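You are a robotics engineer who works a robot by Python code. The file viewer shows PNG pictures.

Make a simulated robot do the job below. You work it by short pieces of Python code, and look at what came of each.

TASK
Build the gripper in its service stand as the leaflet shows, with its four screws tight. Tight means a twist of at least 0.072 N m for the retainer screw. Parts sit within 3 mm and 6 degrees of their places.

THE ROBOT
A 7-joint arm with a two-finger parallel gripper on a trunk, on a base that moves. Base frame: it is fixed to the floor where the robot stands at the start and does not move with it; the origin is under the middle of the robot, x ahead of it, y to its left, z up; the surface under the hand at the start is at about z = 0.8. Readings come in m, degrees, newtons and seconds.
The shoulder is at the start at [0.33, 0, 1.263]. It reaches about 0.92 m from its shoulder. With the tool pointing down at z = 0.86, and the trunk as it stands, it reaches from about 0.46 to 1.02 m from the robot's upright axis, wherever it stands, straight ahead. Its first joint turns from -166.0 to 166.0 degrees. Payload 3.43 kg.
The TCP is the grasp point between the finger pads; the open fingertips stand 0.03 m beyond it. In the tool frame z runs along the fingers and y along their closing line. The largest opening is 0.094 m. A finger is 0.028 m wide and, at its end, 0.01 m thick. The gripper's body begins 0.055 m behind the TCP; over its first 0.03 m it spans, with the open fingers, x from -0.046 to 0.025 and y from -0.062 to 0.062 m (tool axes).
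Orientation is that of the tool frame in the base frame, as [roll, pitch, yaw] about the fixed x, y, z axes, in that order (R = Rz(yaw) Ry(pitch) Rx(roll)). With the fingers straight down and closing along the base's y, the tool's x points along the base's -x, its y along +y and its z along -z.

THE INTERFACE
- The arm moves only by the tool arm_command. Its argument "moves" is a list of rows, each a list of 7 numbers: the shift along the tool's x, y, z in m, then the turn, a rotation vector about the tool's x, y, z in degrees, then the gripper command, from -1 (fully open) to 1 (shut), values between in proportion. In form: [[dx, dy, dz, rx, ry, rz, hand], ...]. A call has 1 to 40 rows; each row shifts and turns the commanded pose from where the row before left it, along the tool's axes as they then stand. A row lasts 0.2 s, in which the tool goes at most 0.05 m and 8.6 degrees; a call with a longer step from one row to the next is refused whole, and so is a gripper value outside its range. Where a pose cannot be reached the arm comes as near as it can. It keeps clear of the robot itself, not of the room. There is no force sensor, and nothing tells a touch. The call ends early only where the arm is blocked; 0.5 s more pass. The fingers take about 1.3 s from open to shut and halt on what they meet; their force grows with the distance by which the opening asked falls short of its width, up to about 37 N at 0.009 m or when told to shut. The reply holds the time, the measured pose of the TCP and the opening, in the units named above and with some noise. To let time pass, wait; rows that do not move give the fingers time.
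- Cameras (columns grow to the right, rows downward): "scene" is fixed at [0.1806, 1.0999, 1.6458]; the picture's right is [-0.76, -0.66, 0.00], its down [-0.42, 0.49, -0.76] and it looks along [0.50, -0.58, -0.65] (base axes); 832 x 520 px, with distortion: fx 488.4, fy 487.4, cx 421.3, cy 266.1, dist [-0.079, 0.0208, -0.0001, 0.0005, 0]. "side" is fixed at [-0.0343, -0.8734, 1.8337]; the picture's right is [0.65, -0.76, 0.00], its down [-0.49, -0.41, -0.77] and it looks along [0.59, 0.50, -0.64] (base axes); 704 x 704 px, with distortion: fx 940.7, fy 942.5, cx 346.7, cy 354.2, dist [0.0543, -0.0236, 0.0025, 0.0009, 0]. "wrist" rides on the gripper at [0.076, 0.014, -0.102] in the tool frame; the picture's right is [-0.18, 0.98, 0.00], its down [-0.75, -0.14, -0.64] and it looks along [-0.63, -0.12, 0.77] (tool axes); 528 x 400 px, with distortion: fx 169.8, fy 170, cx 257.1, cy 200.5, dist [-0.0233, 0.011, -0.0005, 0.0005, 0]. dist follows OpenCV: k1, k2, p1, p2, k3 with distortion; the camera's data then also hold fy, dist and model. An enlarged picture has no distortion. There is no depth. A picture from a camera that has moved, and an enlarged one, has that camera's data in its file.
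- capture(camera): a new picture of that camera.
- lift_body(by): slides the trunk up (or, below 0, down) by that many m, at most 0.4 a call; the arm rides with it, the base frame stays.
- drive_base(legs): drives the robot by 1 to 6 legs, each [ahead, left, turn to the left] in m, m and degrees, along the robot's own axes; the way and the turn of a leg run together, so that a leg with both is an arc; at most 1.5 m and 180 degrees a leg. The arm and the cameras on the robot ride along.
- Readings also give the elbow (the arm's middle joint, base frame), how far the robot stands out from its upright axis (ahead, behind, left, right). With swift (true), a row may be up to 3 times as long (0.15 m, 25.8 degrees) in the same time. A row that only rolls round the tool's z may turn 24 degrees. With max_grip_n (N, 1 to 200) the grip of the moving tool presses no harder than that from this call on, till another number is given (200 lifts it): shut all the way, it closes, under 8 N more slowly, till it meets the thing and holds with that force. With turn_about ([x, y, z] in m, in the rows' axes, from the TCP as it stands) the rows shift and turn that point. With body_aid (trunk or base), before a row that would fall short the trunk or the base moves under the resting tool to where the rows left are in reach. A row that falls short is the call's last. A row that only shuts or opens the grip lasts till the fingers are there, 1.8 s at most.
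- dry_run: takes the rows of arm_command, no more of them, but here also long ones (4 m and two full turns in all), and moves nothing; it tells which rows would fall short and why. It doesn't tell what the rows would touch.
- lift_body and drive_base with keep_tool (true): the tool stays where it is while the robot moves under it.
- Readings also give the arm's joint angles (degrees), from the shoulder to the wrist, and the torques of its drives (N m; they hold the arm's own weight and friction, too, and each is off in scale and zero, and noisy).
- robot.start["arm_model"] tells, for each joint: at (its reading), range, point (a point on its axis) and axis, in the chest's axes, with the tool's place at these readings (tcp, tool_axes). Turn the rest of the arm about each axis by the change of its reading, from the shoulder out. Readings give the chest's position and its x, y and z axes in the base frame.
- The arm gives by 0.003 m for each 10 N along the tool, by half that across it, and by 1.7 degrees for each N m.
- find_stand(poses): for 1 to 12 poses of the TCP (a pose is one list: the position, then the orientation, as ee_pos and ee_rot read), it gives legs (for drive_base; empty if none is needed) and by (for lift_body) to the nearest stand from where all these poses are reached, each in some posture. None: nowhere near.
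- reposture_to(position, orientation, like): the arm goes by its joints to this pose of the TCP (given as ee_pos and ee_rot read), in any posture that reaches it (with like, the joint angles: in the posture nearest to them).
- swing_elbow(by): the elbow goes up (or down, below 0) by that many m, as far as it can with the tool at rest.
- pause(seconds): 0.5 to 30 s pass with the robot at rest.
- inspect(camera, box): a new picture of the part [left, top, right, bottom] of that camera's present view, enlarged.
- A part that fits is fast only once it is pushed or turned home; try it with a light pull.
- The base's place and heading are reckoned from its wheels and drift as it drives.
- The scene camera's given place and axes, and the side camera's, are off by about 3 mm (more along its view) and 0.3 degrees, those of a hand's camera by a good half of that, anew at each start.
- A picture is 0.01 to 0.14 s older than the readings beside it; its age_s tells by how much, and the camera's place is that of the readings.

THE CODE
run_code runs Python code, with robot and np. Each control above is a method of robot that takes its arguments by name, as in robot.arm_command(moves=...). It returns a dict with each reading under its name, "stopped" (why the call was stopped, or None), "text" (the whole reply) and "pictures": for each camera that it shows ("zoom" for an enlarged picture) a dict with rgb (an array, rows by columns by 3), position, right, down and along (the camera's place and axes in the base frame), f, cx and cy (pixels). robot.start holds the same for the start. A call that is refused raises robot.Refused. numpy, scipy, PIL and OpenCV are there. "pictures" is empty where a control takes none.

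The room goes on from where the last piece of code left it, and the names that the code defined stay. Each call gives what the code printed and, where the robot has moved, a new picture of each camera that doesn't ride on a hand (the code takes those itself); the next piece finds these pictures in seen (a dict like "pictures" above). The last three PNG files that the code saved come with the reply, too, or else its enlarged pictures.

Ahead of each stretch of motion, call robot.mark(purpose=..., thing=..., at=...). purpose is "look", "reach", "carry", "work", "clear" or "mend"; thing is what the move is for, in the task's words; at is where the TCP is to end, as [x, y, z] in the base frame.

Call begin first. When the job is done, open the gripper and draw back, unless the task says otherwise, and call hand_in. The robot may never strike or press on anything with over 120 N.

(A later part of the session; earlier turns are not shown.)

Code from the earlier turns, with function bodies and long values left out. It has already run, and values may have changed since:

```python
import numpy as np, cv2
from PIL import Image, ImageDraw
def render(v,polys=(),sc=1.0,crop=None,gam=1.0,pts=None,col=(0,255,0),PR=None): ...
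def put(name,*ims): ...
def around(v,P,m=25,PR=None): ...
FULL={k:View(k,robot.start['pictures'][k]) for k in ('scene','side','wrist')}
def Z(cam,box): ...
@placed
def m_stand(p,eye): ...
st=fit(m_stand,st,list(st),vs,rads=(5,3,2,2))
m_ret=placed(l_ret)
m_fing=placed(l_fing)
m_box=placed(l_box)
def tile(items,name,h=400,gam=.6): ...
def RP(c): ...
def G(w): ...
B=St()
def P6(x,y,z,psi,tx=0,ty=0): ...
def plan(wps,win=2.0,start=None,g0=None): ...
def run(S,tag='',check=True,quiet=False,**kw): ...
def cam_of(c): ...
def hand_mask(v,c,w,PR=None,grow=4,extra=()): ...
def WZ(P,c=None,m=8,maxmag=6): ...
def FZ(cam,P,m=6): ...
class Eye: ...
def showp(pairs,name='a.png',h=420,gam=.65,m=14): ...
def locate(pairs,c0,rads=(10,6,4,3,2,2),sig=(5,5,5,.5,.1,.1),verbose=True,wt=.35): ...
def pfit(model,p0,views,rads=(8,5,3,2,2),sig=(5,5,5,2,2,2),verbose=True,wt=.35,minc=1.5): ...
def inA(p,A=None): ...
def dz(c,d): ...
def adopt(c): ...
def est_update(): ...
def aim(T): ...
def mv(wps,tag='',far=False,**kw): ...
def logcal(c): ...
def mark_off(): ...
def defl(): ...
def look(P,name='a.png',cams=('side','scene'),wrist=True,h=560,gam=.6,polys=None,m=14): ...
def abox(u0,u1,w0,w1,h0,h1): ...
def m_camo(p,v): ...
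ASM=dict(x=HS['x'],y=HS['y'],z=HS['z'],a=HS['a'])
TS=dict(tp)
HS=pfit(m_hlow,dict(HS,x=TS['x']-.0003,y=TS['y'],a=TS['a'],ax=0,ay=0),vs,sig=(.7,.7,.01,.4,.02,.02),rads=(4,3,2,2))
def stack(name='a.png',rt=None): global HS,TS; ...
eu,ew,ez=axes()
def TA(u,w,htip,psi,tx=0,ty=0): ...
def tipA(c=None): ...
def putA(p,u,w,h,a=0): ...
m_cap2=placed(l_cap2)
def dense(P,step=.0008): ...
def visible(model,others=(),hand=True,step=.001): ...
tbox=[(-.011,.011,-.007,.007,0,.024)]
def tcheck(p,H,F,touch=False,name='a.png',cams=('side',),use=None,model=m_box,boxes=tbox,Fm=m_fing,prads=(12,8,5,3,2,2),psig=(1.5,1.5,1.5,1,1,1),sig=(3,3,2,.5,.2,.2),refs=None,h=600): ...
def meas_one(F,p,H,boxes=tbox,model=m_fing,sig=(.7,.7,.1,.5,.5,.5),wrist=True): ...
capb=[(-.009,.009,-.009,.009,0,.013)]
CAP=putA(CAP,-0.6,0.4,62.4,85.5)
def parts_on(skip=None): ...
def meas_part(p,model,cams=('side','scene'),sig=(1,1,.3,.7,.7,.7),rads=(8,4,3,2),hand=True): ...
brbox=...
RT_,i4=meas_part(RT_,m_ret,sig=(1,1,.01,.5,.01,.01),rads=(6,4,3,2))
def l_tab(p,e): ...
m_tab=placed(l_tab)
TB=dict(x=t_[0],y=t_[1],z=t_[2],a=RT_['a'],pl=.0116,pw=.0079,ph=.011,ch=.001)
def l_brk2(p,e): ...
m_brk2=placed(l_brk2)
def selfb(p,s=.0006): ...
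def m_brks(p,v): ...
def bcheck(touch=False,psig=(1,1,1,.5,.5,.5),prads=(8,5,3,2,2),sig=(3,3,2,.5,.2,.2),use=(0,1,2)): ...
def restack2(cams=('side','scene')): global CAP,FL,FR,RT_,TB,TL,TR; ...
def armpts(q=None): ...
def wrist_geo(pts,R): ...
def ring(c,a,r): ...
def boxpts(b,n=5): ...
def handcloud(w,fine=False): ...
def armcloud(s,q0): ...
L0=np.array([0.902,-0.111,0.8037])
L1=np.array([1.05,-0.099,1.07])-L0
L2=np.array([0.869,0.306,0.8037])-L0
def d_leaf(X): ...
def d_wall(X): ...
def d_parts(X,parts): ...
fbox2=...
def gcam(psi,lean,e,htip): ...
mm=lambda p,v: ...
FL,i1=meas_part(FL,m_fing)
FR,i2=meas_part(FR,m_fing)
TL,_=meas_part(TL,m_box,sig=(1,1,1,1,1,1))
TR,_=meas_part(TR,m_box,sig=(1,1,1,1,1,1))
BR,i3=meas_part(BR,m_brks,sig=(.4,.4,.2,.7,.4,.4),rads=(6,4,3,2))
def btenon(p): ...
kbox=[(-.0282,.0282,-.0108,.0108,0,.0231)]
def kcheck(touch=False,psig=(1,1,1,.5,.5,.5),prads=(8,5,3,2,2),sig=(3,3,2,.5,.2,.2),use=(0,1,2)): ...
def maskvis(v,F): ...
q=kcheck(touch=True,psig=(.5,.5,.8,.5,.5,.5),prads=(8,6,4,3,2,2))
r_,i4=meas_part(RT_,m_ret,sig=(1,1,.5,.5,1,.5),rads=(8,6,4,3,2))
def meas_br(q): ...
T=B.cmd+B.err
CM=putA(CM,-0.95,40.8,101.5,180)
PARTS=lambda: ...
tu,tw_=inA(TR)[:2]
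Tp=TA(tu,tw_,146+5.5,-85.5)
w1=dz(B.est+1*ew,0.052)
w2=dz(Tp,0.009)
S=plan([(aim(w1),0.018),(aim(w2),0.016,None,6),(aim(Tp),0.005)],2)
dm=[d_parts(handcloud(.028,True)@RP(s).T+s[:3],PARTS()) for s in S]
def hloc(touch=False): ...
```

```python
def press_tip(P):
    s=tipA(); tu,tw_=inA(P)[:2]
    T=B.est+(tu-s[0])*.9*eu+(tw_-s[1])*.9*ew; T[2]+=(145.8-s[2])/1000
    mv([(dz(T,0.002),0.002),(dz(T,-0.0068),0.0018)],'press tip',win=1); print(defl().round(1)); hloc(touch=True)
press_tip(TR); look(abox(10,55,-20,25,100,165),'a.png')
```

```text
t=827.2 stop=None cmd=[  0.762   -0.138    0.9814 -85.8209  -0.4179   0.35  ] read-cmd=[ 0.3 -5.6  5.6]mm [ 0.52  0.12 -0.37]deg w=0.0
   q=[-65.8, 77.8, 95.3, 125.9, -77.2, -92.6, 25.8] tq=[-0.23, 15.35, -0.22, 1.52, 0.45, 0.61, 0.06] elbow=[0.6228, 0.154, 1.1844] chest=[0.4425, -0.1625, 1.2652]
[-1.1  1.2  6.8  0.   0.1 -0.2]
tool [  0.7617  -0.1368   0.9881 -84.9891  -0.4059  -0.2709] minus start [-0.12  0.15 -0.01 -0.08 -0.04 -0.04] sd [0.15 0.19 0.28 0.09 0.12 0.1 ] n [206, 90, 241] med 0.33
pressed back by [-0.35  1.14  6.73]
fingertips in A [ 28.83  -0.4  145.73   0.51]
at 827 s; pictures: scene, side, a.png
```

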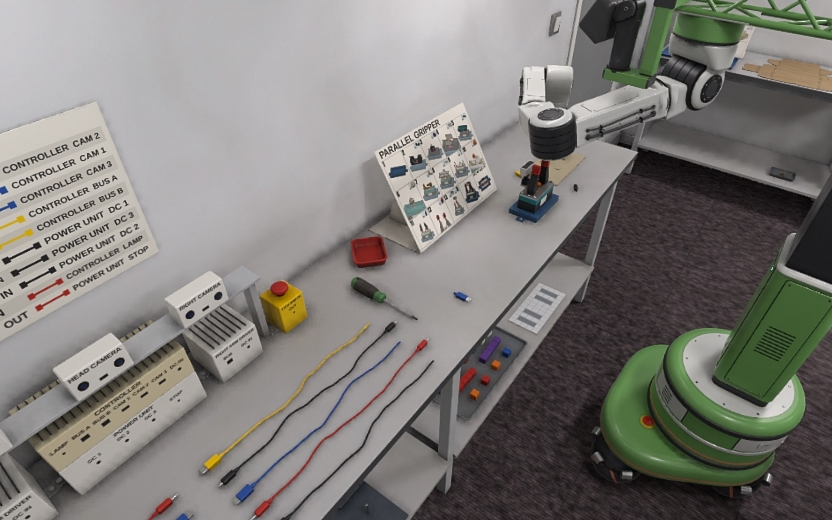

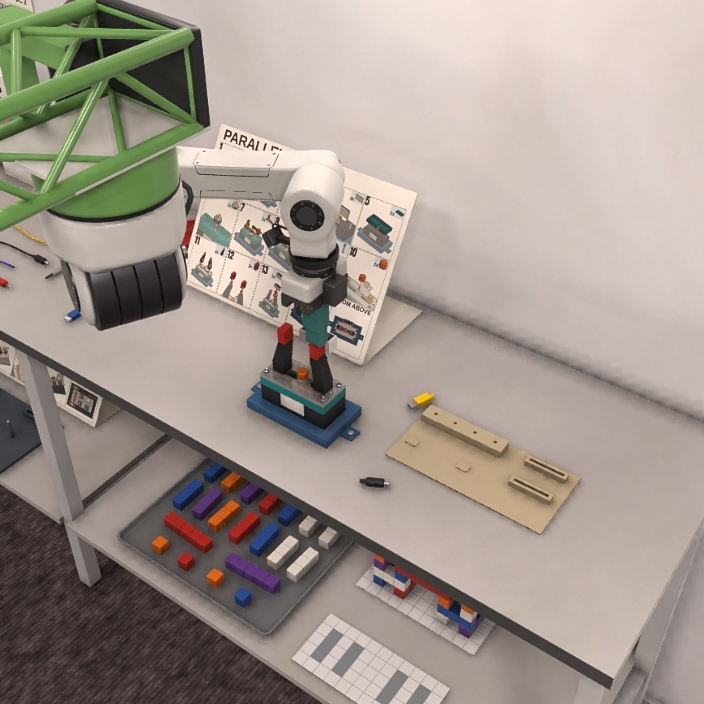

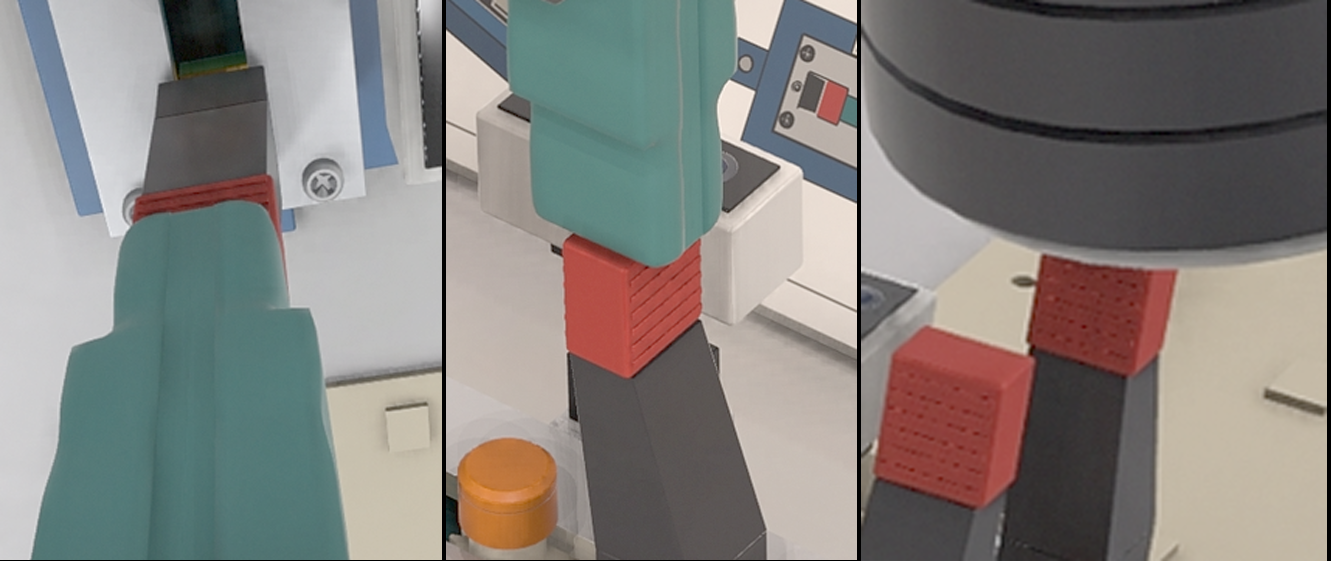

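```python
tu,tw_=inA(TL)[:2]; Tp=TA(tu,tw_,150.5,-85.5); Tp[3:]=(B.cmd+B.err)[3:]
robot.mark(purpose='mend',thing='press left red tip home again',at=[float(x) for x in dz(Tp,-0.0047)[:3]])
T0=B.cmd+B.err
mv([(dz(T0,0.009),0.0035),(dz(T0,0.018),0.007),(dz(Tp,0.006),0.02),(Tp,0.004)],'over left tip',win=1.5)
def hloc(touch=False):
    exp=B.cmd+B.err; B.est=exp.copy()
    if touch: B.est[2]+=max(defl()[2],0)/1000
    oth=lambda skip=None:[x for x in PARTS() if x[0] is not skip]
    e=Eye(cam_of(B.est)[0]); prs=[(WZ(m(p,e),m=12),visible(m,(lambda p=p:oth(p)),step=st_),p) for m,p,st_ in((m_ret,RT_,.002),(m_fing,FL,.0015),(m_camo,CM,.0015))]
    for v,_,_ in prs: v.m=hand_mask(v,B.est,B.r['width'],grow=3)
    c=B.est
    for rads in((20,12,6),(4,3,2)): c=locate(prs,c,rads=rads,sig=(3,3,2,.5,.2,.2),verbose=rads[0]==4); B.est=c
    if touch: print('pressed back by',((c-exp)[:3]*1000).round(2))
    else: logcal(c); adopt(c); mark_off()
    B.prs=prs; print('fingertips in A',tipA())
hloc(); s=tipA()
assert abs(s[0]-tu)<4 and abs(s[1]-tw_)<4 and 147<s[2]<154
press_tip(TL); look(abox(-55,-10,-20,25,100,165),'a.png')
```

```text
t=829.6 stop=None cmd=[  0.7576  -0.0769   0.9929 -85.8209  -0.4179   0.35  ] read-cmd=[ 0.7 -6.6 -1.1]mm [ 0.42 -0.1  -0.19]deg w=0.0
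   q=[-76.0, 79.1, 95.0, 125.2, -78.6, -92.0, 36.8] tq=[0.04, 19.28, -6.34, 2.93, -1.16, 0.28, -0.01] elbow=[0.561, 0.1866, 1.1899] chest=[0.4429, -0.1624, 1.2648]
tool [  0.7563  -0.0757   0.9925 -85.0558  -0.5999  -0.0844] minus start [-0.02 -0.05 -0.3   0.01 -0.07 -0.02] sd [0.17 0.27 0.25 0.1  0.13 0.1 ] n [208, 131, 237] med 0.37
fingertips in A [-32.5   -1.13 150.13   0.45]
t=831.3 stop=None cmd=[  0.7574  -0.0765   0.9814 -85.8209  -0.4179   0.35  ] read-cmd=[ 1.8 -9.4  5.1]mm [ 0.42 -0.19 -0.3 ]deg w=0.0
   q=[-75.7, 78.5, 95.5, 124.8, -77.9, -91.8, 36.8] tq=[-0.17, 16.76, -1.09, 1.01, 0.3, 0.15, 0.02] elbow=[0.5632, 0.1809, 1.188] chest=[0.4426, -0.1625, 1.2651]
[ 0.5 -1.9  5.5 -0.  -0.1 -0.1]
tool [  0.7578  -0.0781   0.9879 -85.0464  -0.4837  -0.0975] minus start [-0.   -0.28 -0.32  0.07  0.03  0.  ] sd [0.16 0.25 0.25 0.1  0.13 0.1 ] n [203, 132, 239] med 0.36
pressed back by [ 0.39 -1.59  6.48]
fingertips in A [-29.99   0.22 145.47   0.46]
at 831 s; pictures: scene, side, a.png
```

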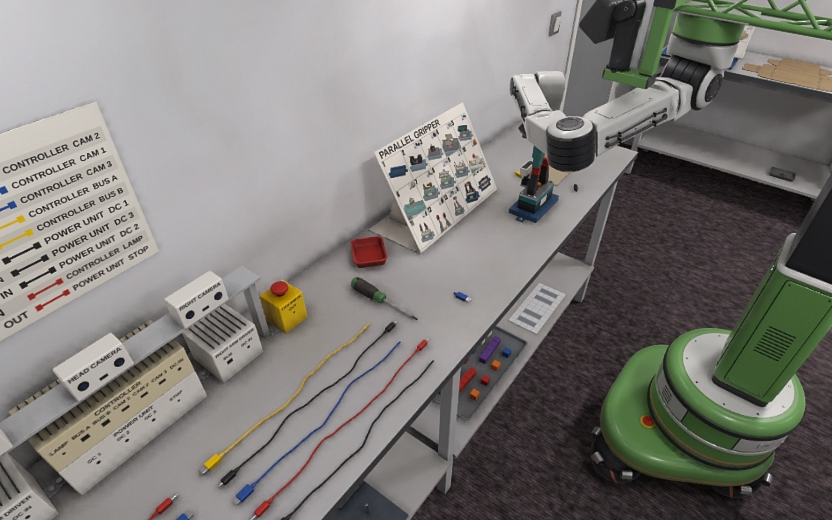

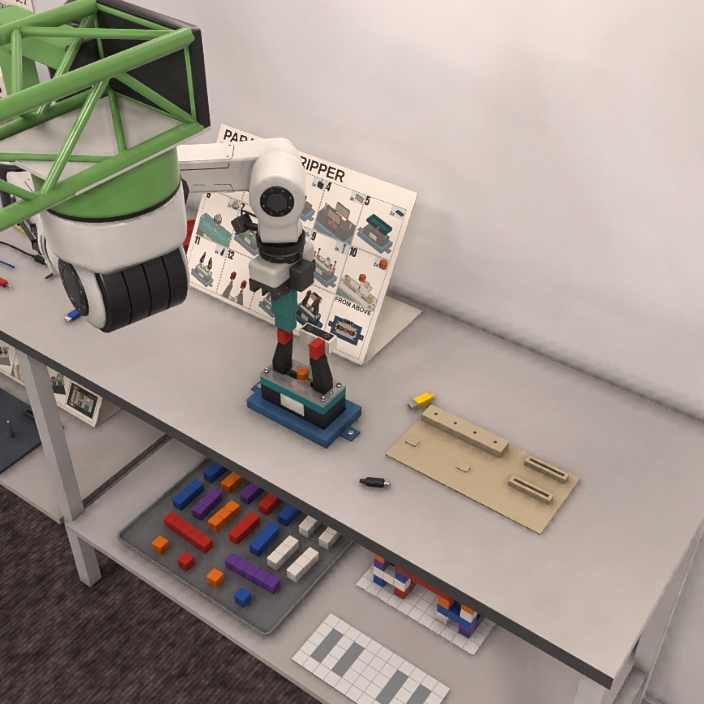

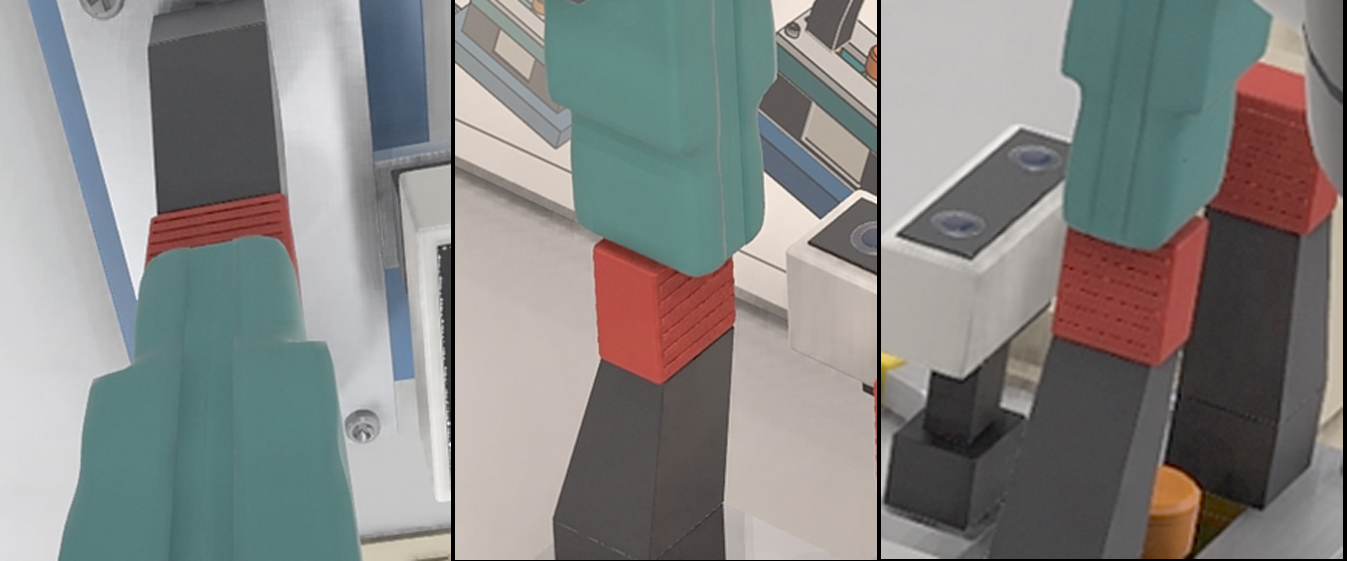

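```python
T0=B.cmd+B.err; Te=P6(0.72,-0.31,1.08,-85.5)
robot.mark(purpose='clear',thing='finished gripper',at=[float(x) for x in Te[:3]])
S=plan([(aim(dz(T0,0.009)),0.0035),(aim(dz(T0,0.06)),0.022),(aim(Te),0.045)],2); S[5:,6]=-1
run(S,'draw back'); est_update()
stack(None); restack2()
FL,i1=meas_part(FL,m_fing); FR,i2=meas_part(FR,m_fing); TL,i3=meas_part(TL,m_box,sig=(1,1,1,1,1,1)); TR,i4=meas_part(TR,m_box,sig=(1,1,1,1,1,1))
BR,i5=meas_part(BR,m_brks,sig=(.7,.7,1,.7,.7,.7)); CM,i6=meas_part(CM,m_camo,sig=(1,1,1,1,1,1)); CAP,i7=meas_part(CAP,m_cap2,sig=(1,1,1,.01,1,1))
r_,i8=meas_part(RT_,m_ret,sig=(1,1,1,.5,1,.5),rads=(8,6,4,3,2))
Ah=dict(x=HS['x'],y=HS['y'],z=ASM['z'],a=HS['a'])
for n,p in(('housing',HS),('tray',TS),('retainer',r_),('cap',CAP),('finger L',FL),('finger R',FR),('tip L',TL),('tip R',TR),('bracket',BR),('camera',CM)): print(n,'in stand',inA(p),' on housing',inA(p,Ah))
tile(i3+i4+i6+i7[:1],'b.png',270)
look(abox(-95,95,-50,55,-10,150),'a.png',wrist=False,h=900,gam=.7)
```

```text
t=834.4 stop=None cmd=[  0.72    -0.31     1.08   -86.2651   0.1819   0.4344] read-cmd=[ 2.8 -7.6  0.1]mm [ 0.07  0.   -0.22]deg w=94.1
   q=[-31.4, 85.1, 82.4, 127.1, -90.7, -99.1, -8.5] tq=[-0.32, 19.89, -6.61, 1.39, -1.12, 0.47, 0.13] elbow=[0.7755, 0.0018, 1.2358] chest=[0.4429, -0.1605, 1.2599]
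housing [-0.97  0.08 -0.   -0.3  -0.   -0.  ] tray [-0.65 -0.18 38.22 -0.07  0.03  0.02]
ret [-0.95 -0.19 53.04 -0.05 -0.04 -0.04] tab [-0.92 40.85 58.87 -0.05 -0.    0.  ]
housing in stand [-0.97  0.08 -0.   -0.3  -0.   -0.  ]  on housing [ 0.  0. -0. -0. -0. -0.]
tray in stand [-0.65 -0.18 38.22 -0.07  0.03  0.02]  on housing [ 0.32 -0.26 38.22  0.22  0.03  0.02]
retainer in stand [-0.94 -0.2  53.07 -0.05 -0.01 -0.03]  on housing [ 0.03 -0.28 53.07  0.25 -0.01 -0.03]
cap in stand [-0.6   0.12 62.72 85.72  0.1   0.14]  on housing [ 0.36  0.04 62.72 86.01  0.1   0.14]
finger L in stand [-40.51  -0.42  60.11   0.22  -0.21  -0.03]  on housing [-39.54  -0.71  60.11   0.52  -0.21  -0.03]
finger R in stand [  39.23   -0.32   59.92 -179.51   -0.09    0.32]  on housing [  40.2    -0.19   59.92 -179.22   -0.09    0.32]
tip L in stand [-31.76  -0.06 121.98  91.35   0.31  -0.15]  on housing [-30.79  -0.3  121.98  91.65   0.31  -0.15]
tip R in stand [ 29.84  -0.59 121.92  91.41   0.31  -0.69]  on housing [ 30.81  -0.51 121.92  91.7    0.31  -0.69]
bracket in stand [  -0.78   40.88   58.87 -179.9     0.33    0.12]  on housing [  -0.03   40.8    58.87 -179.6     0.33    0.12]
camera in stand [  -0.81   40.85  101.26 -179.93    0.07    0.11]  on housing [  -0.05   40.77  101.26 -179.64    0.07    0.11]
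at 834 s; pictures: scene, side, b.png, a.png
```

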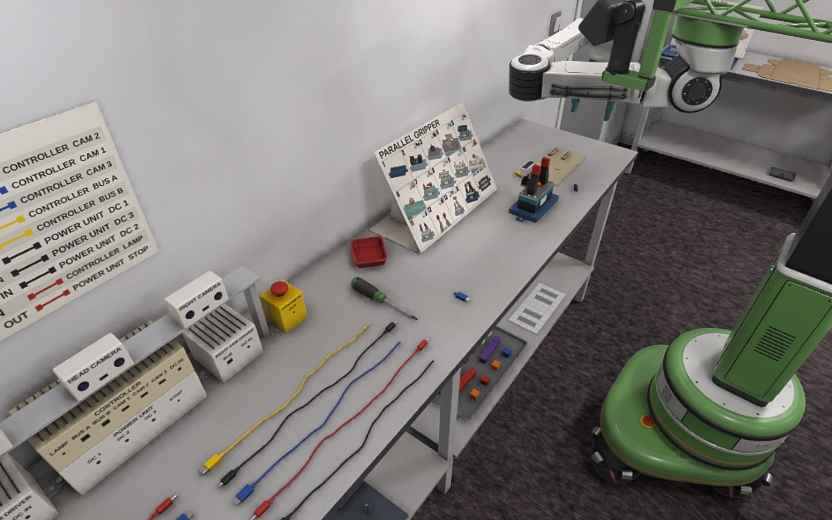

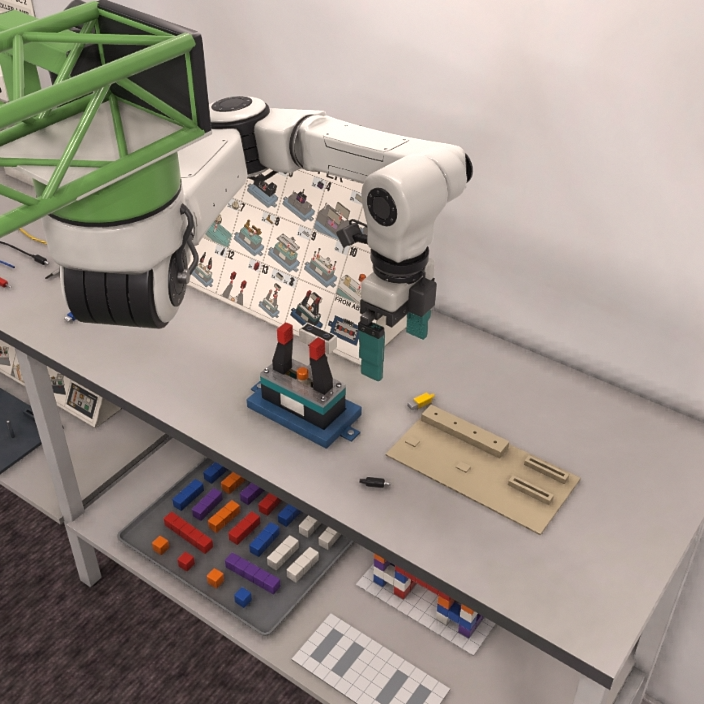

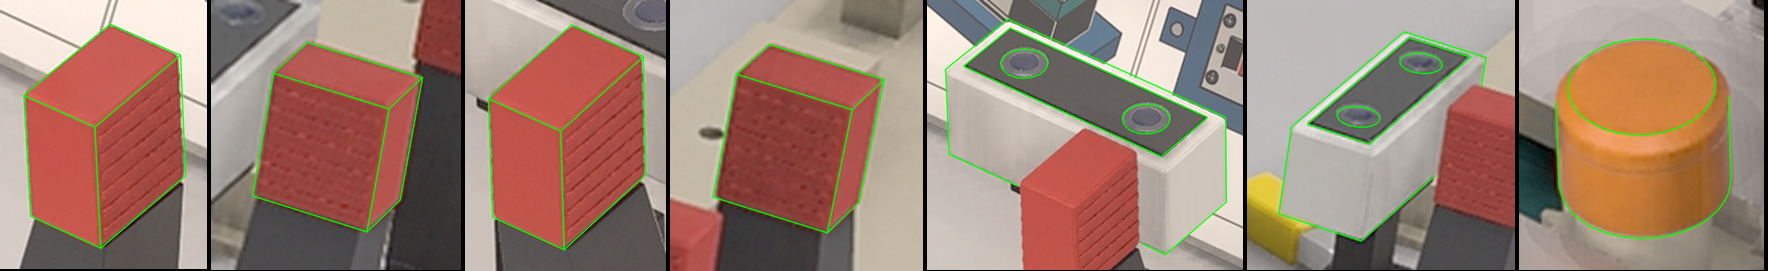

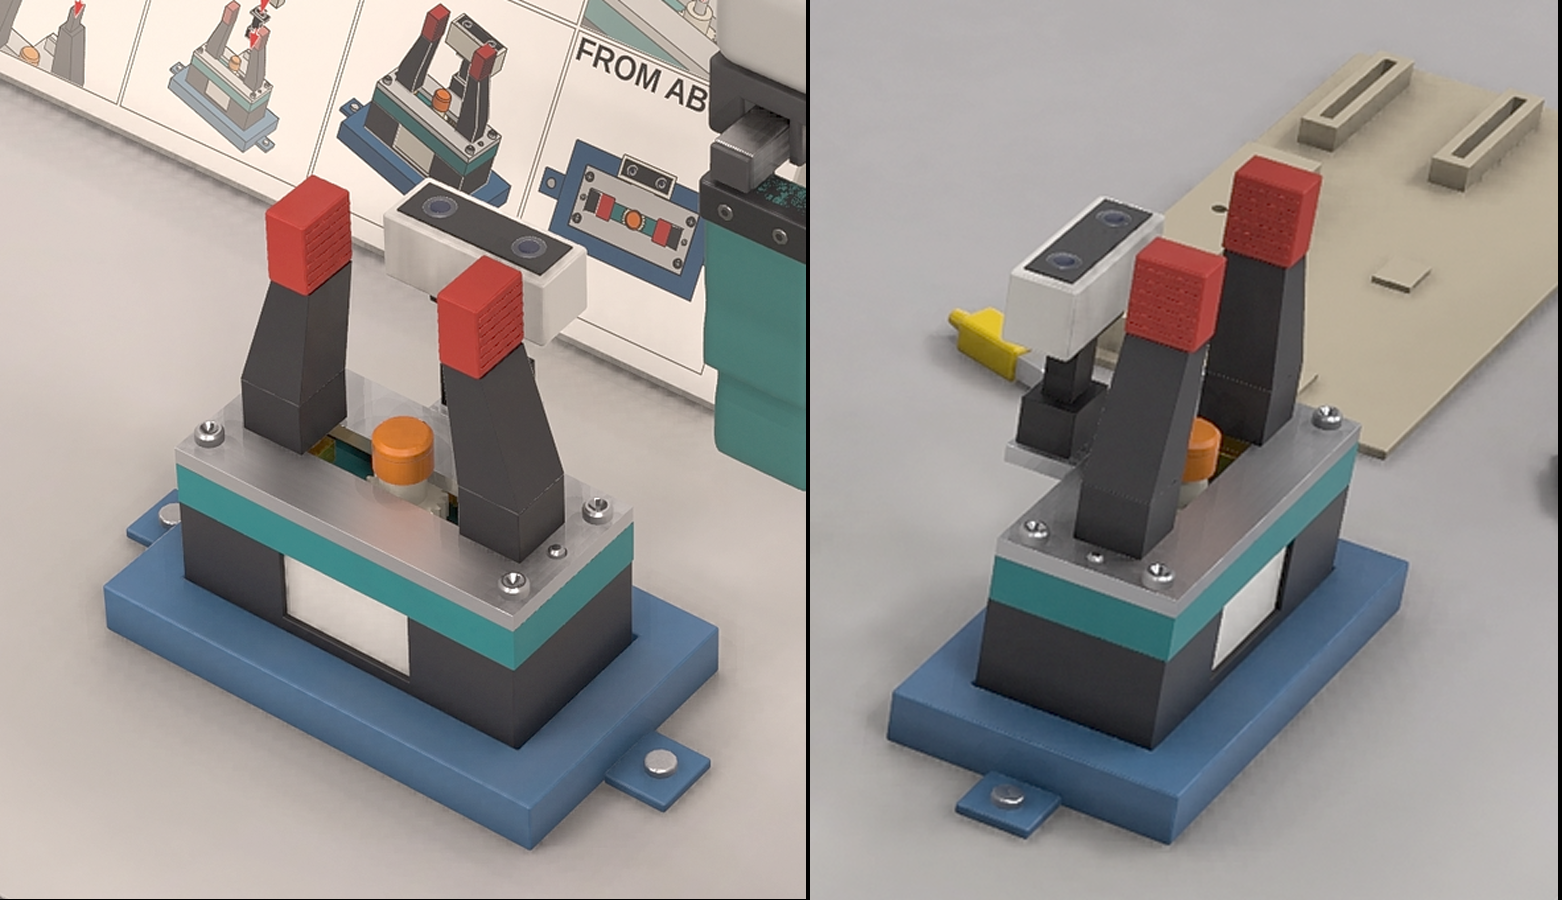

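```python
v=Z('scene',[470,165,505,200])
n_=np.cross(L1,L2); n_/=np.linalg.norm(n_); ex=-L2/np.linalg.norm(L2); ey=np.cross(n_,ex); ey*=np.sign(ey[2])
xs=np.linspace(-0.095,0.0,950); ys=np.linspace(0.095,0.0,950)
X=L0+xs[None,:,None]*ex+ys[:,None,None]*ey
uv=v.proj(X.reshape(-1,3)).reshape(950,950,2).astype(np.float32)
im=cv2.remap(v.rgb,uv[...,0],uv[...,1],cv2.INTER_CUBIC); im=(255*(im/255.)**.7).astype(np.uint8)
Image.fromarray(im).resize((1425,1425),Image.BICUBIC).save('a.png')
ims=[]
for k in('scene','side'):
    a=np.asarray(robot.start['pictures'][k]['rgb']); b=np.asarray(robot.capture(camera=k)['pictures'][k]['rgb'])
    d=np.abs(cv2.GaussianBlur(a,(3,3),0).astype(int)-cv2.GaussianBlur(b,(3,3),0).astype(int)).max(2); d=np.clip(d*4,0,255).astype(np.uint8)
    ims.append((a,np.repeat(d[...,None],3,2)))
put('b.png',*ims[0]); put('c.png',*ims[1])
```

```text
at 834 s; pictures: a.png, b.png, c.png
```

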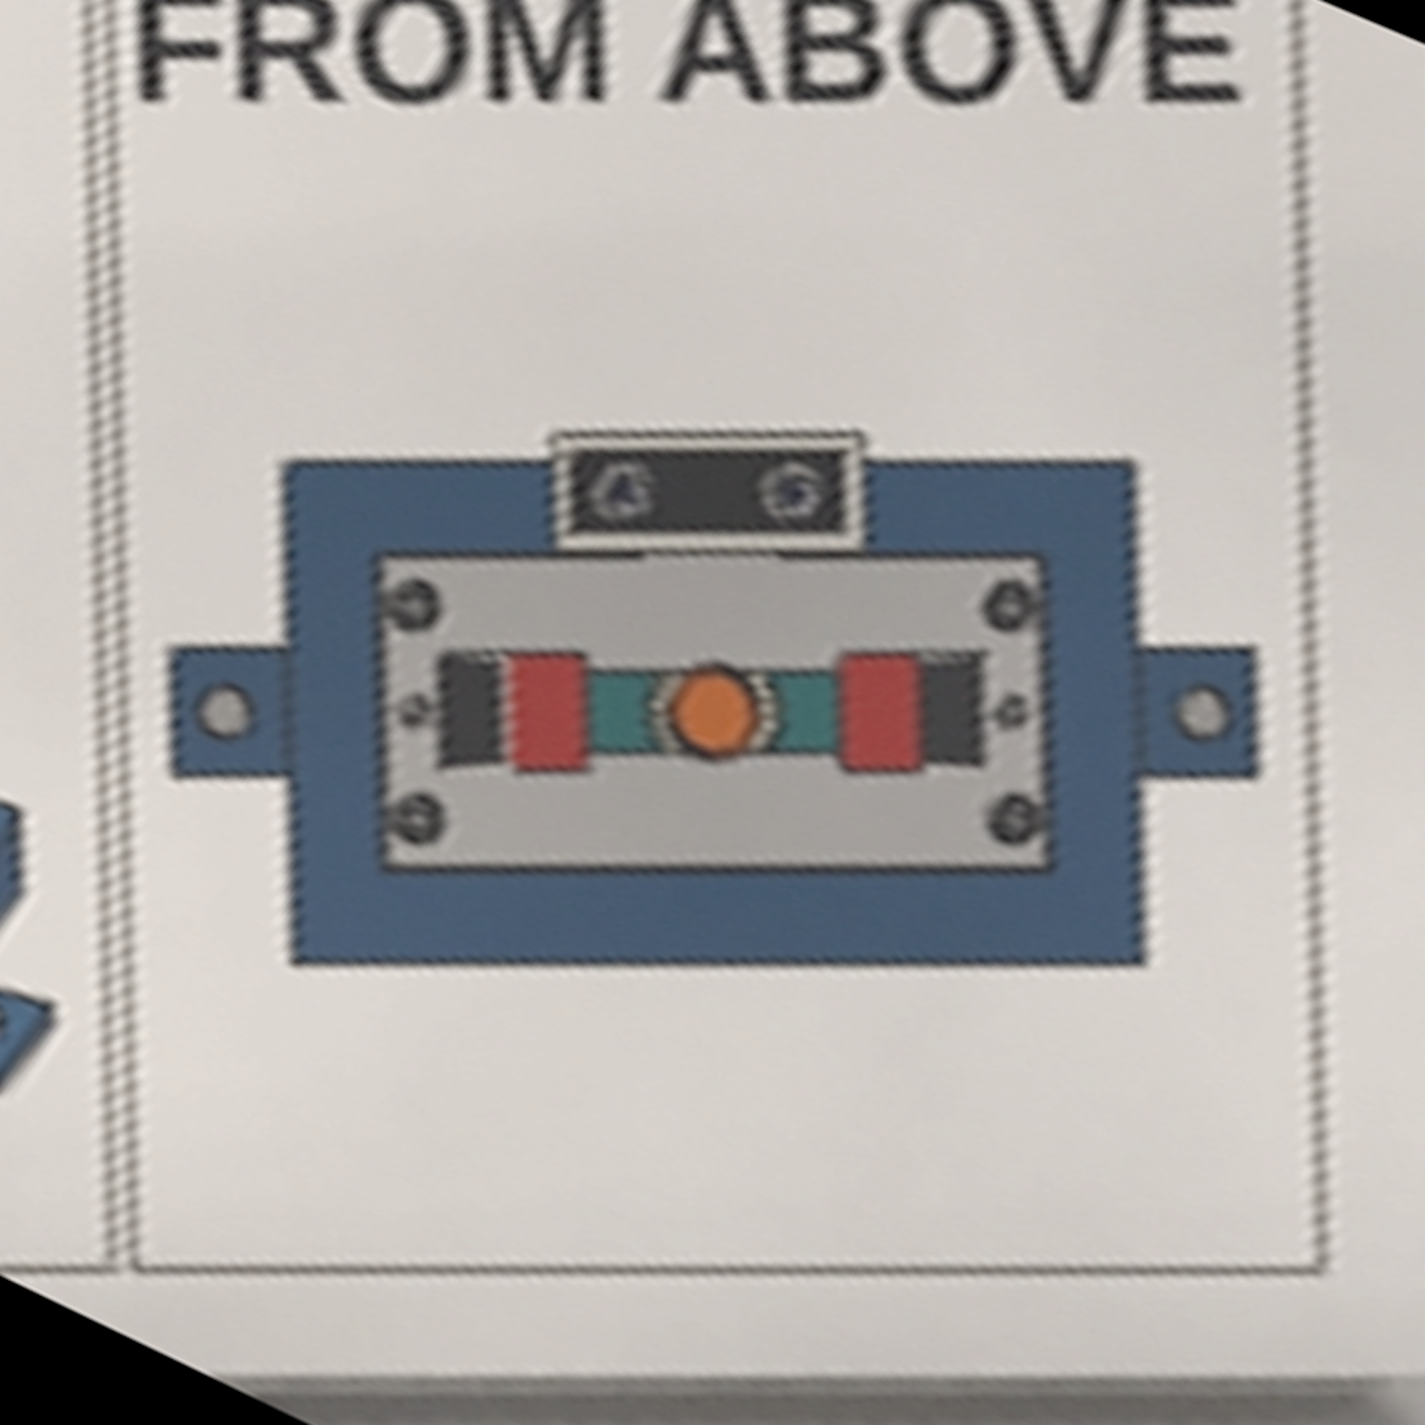

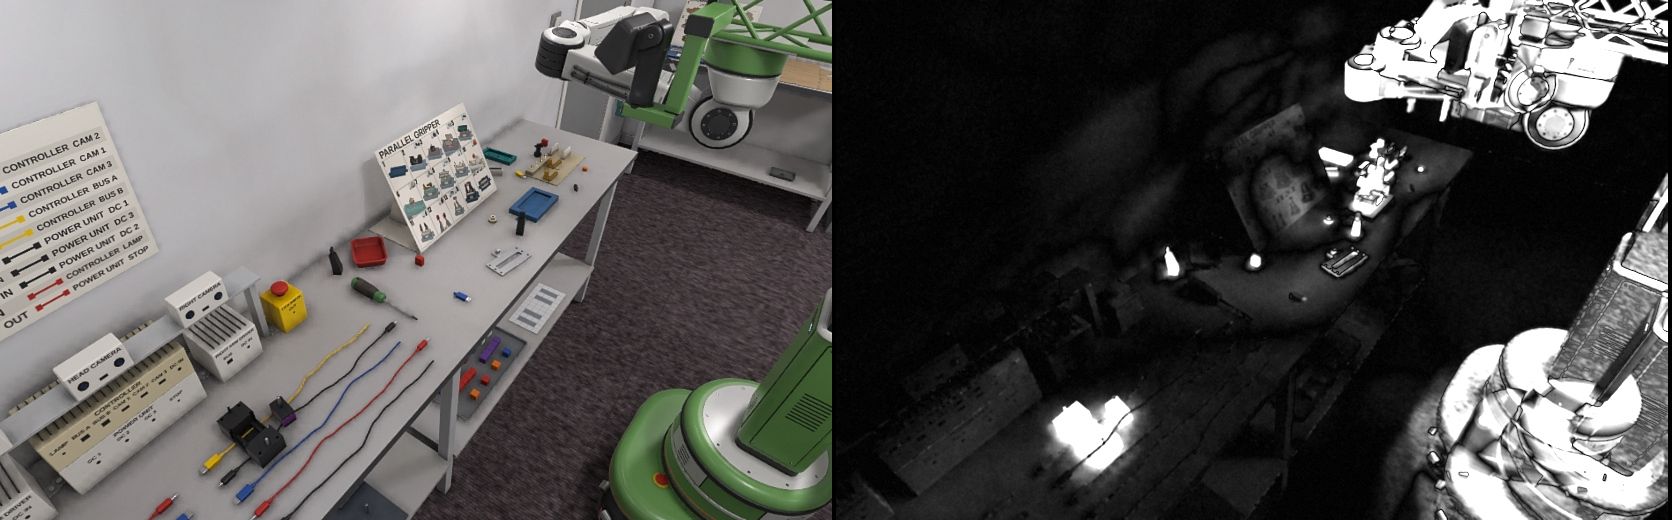

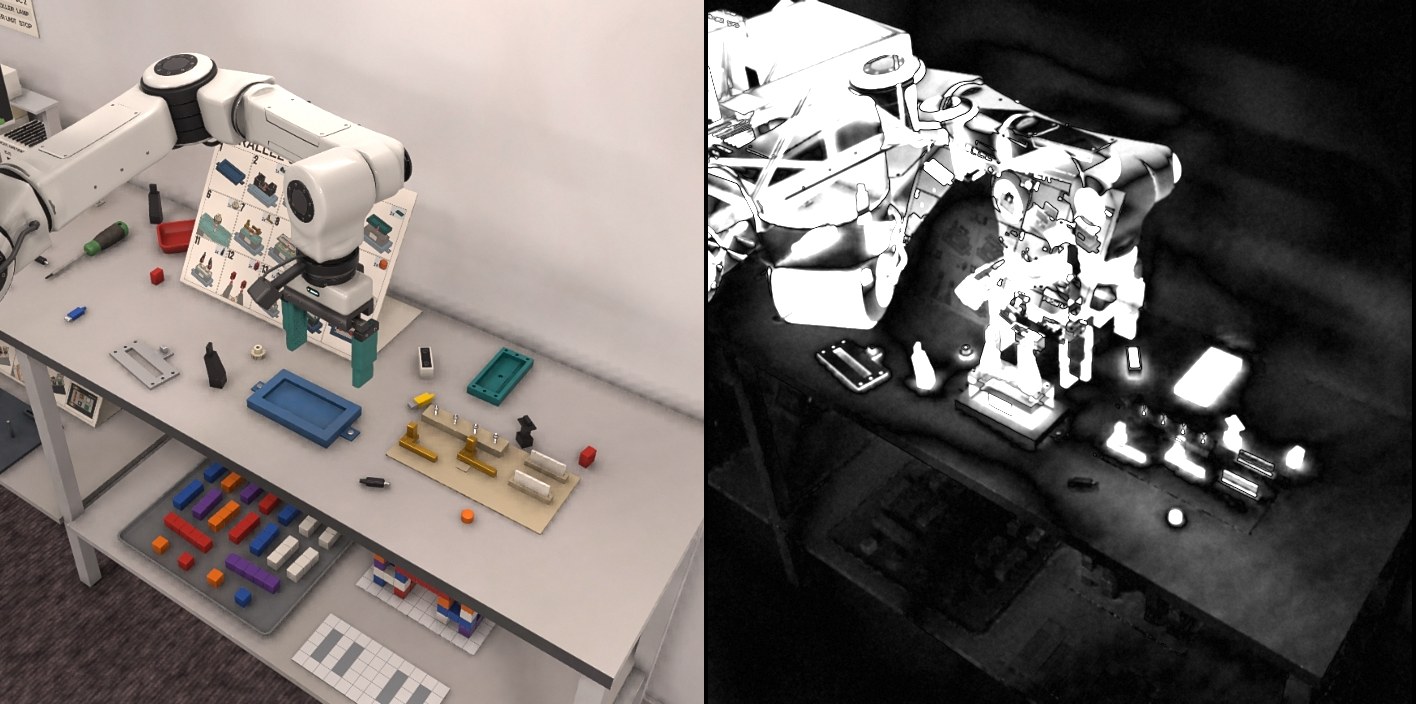

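Request:
hand_in()

```text
Handed in.
```

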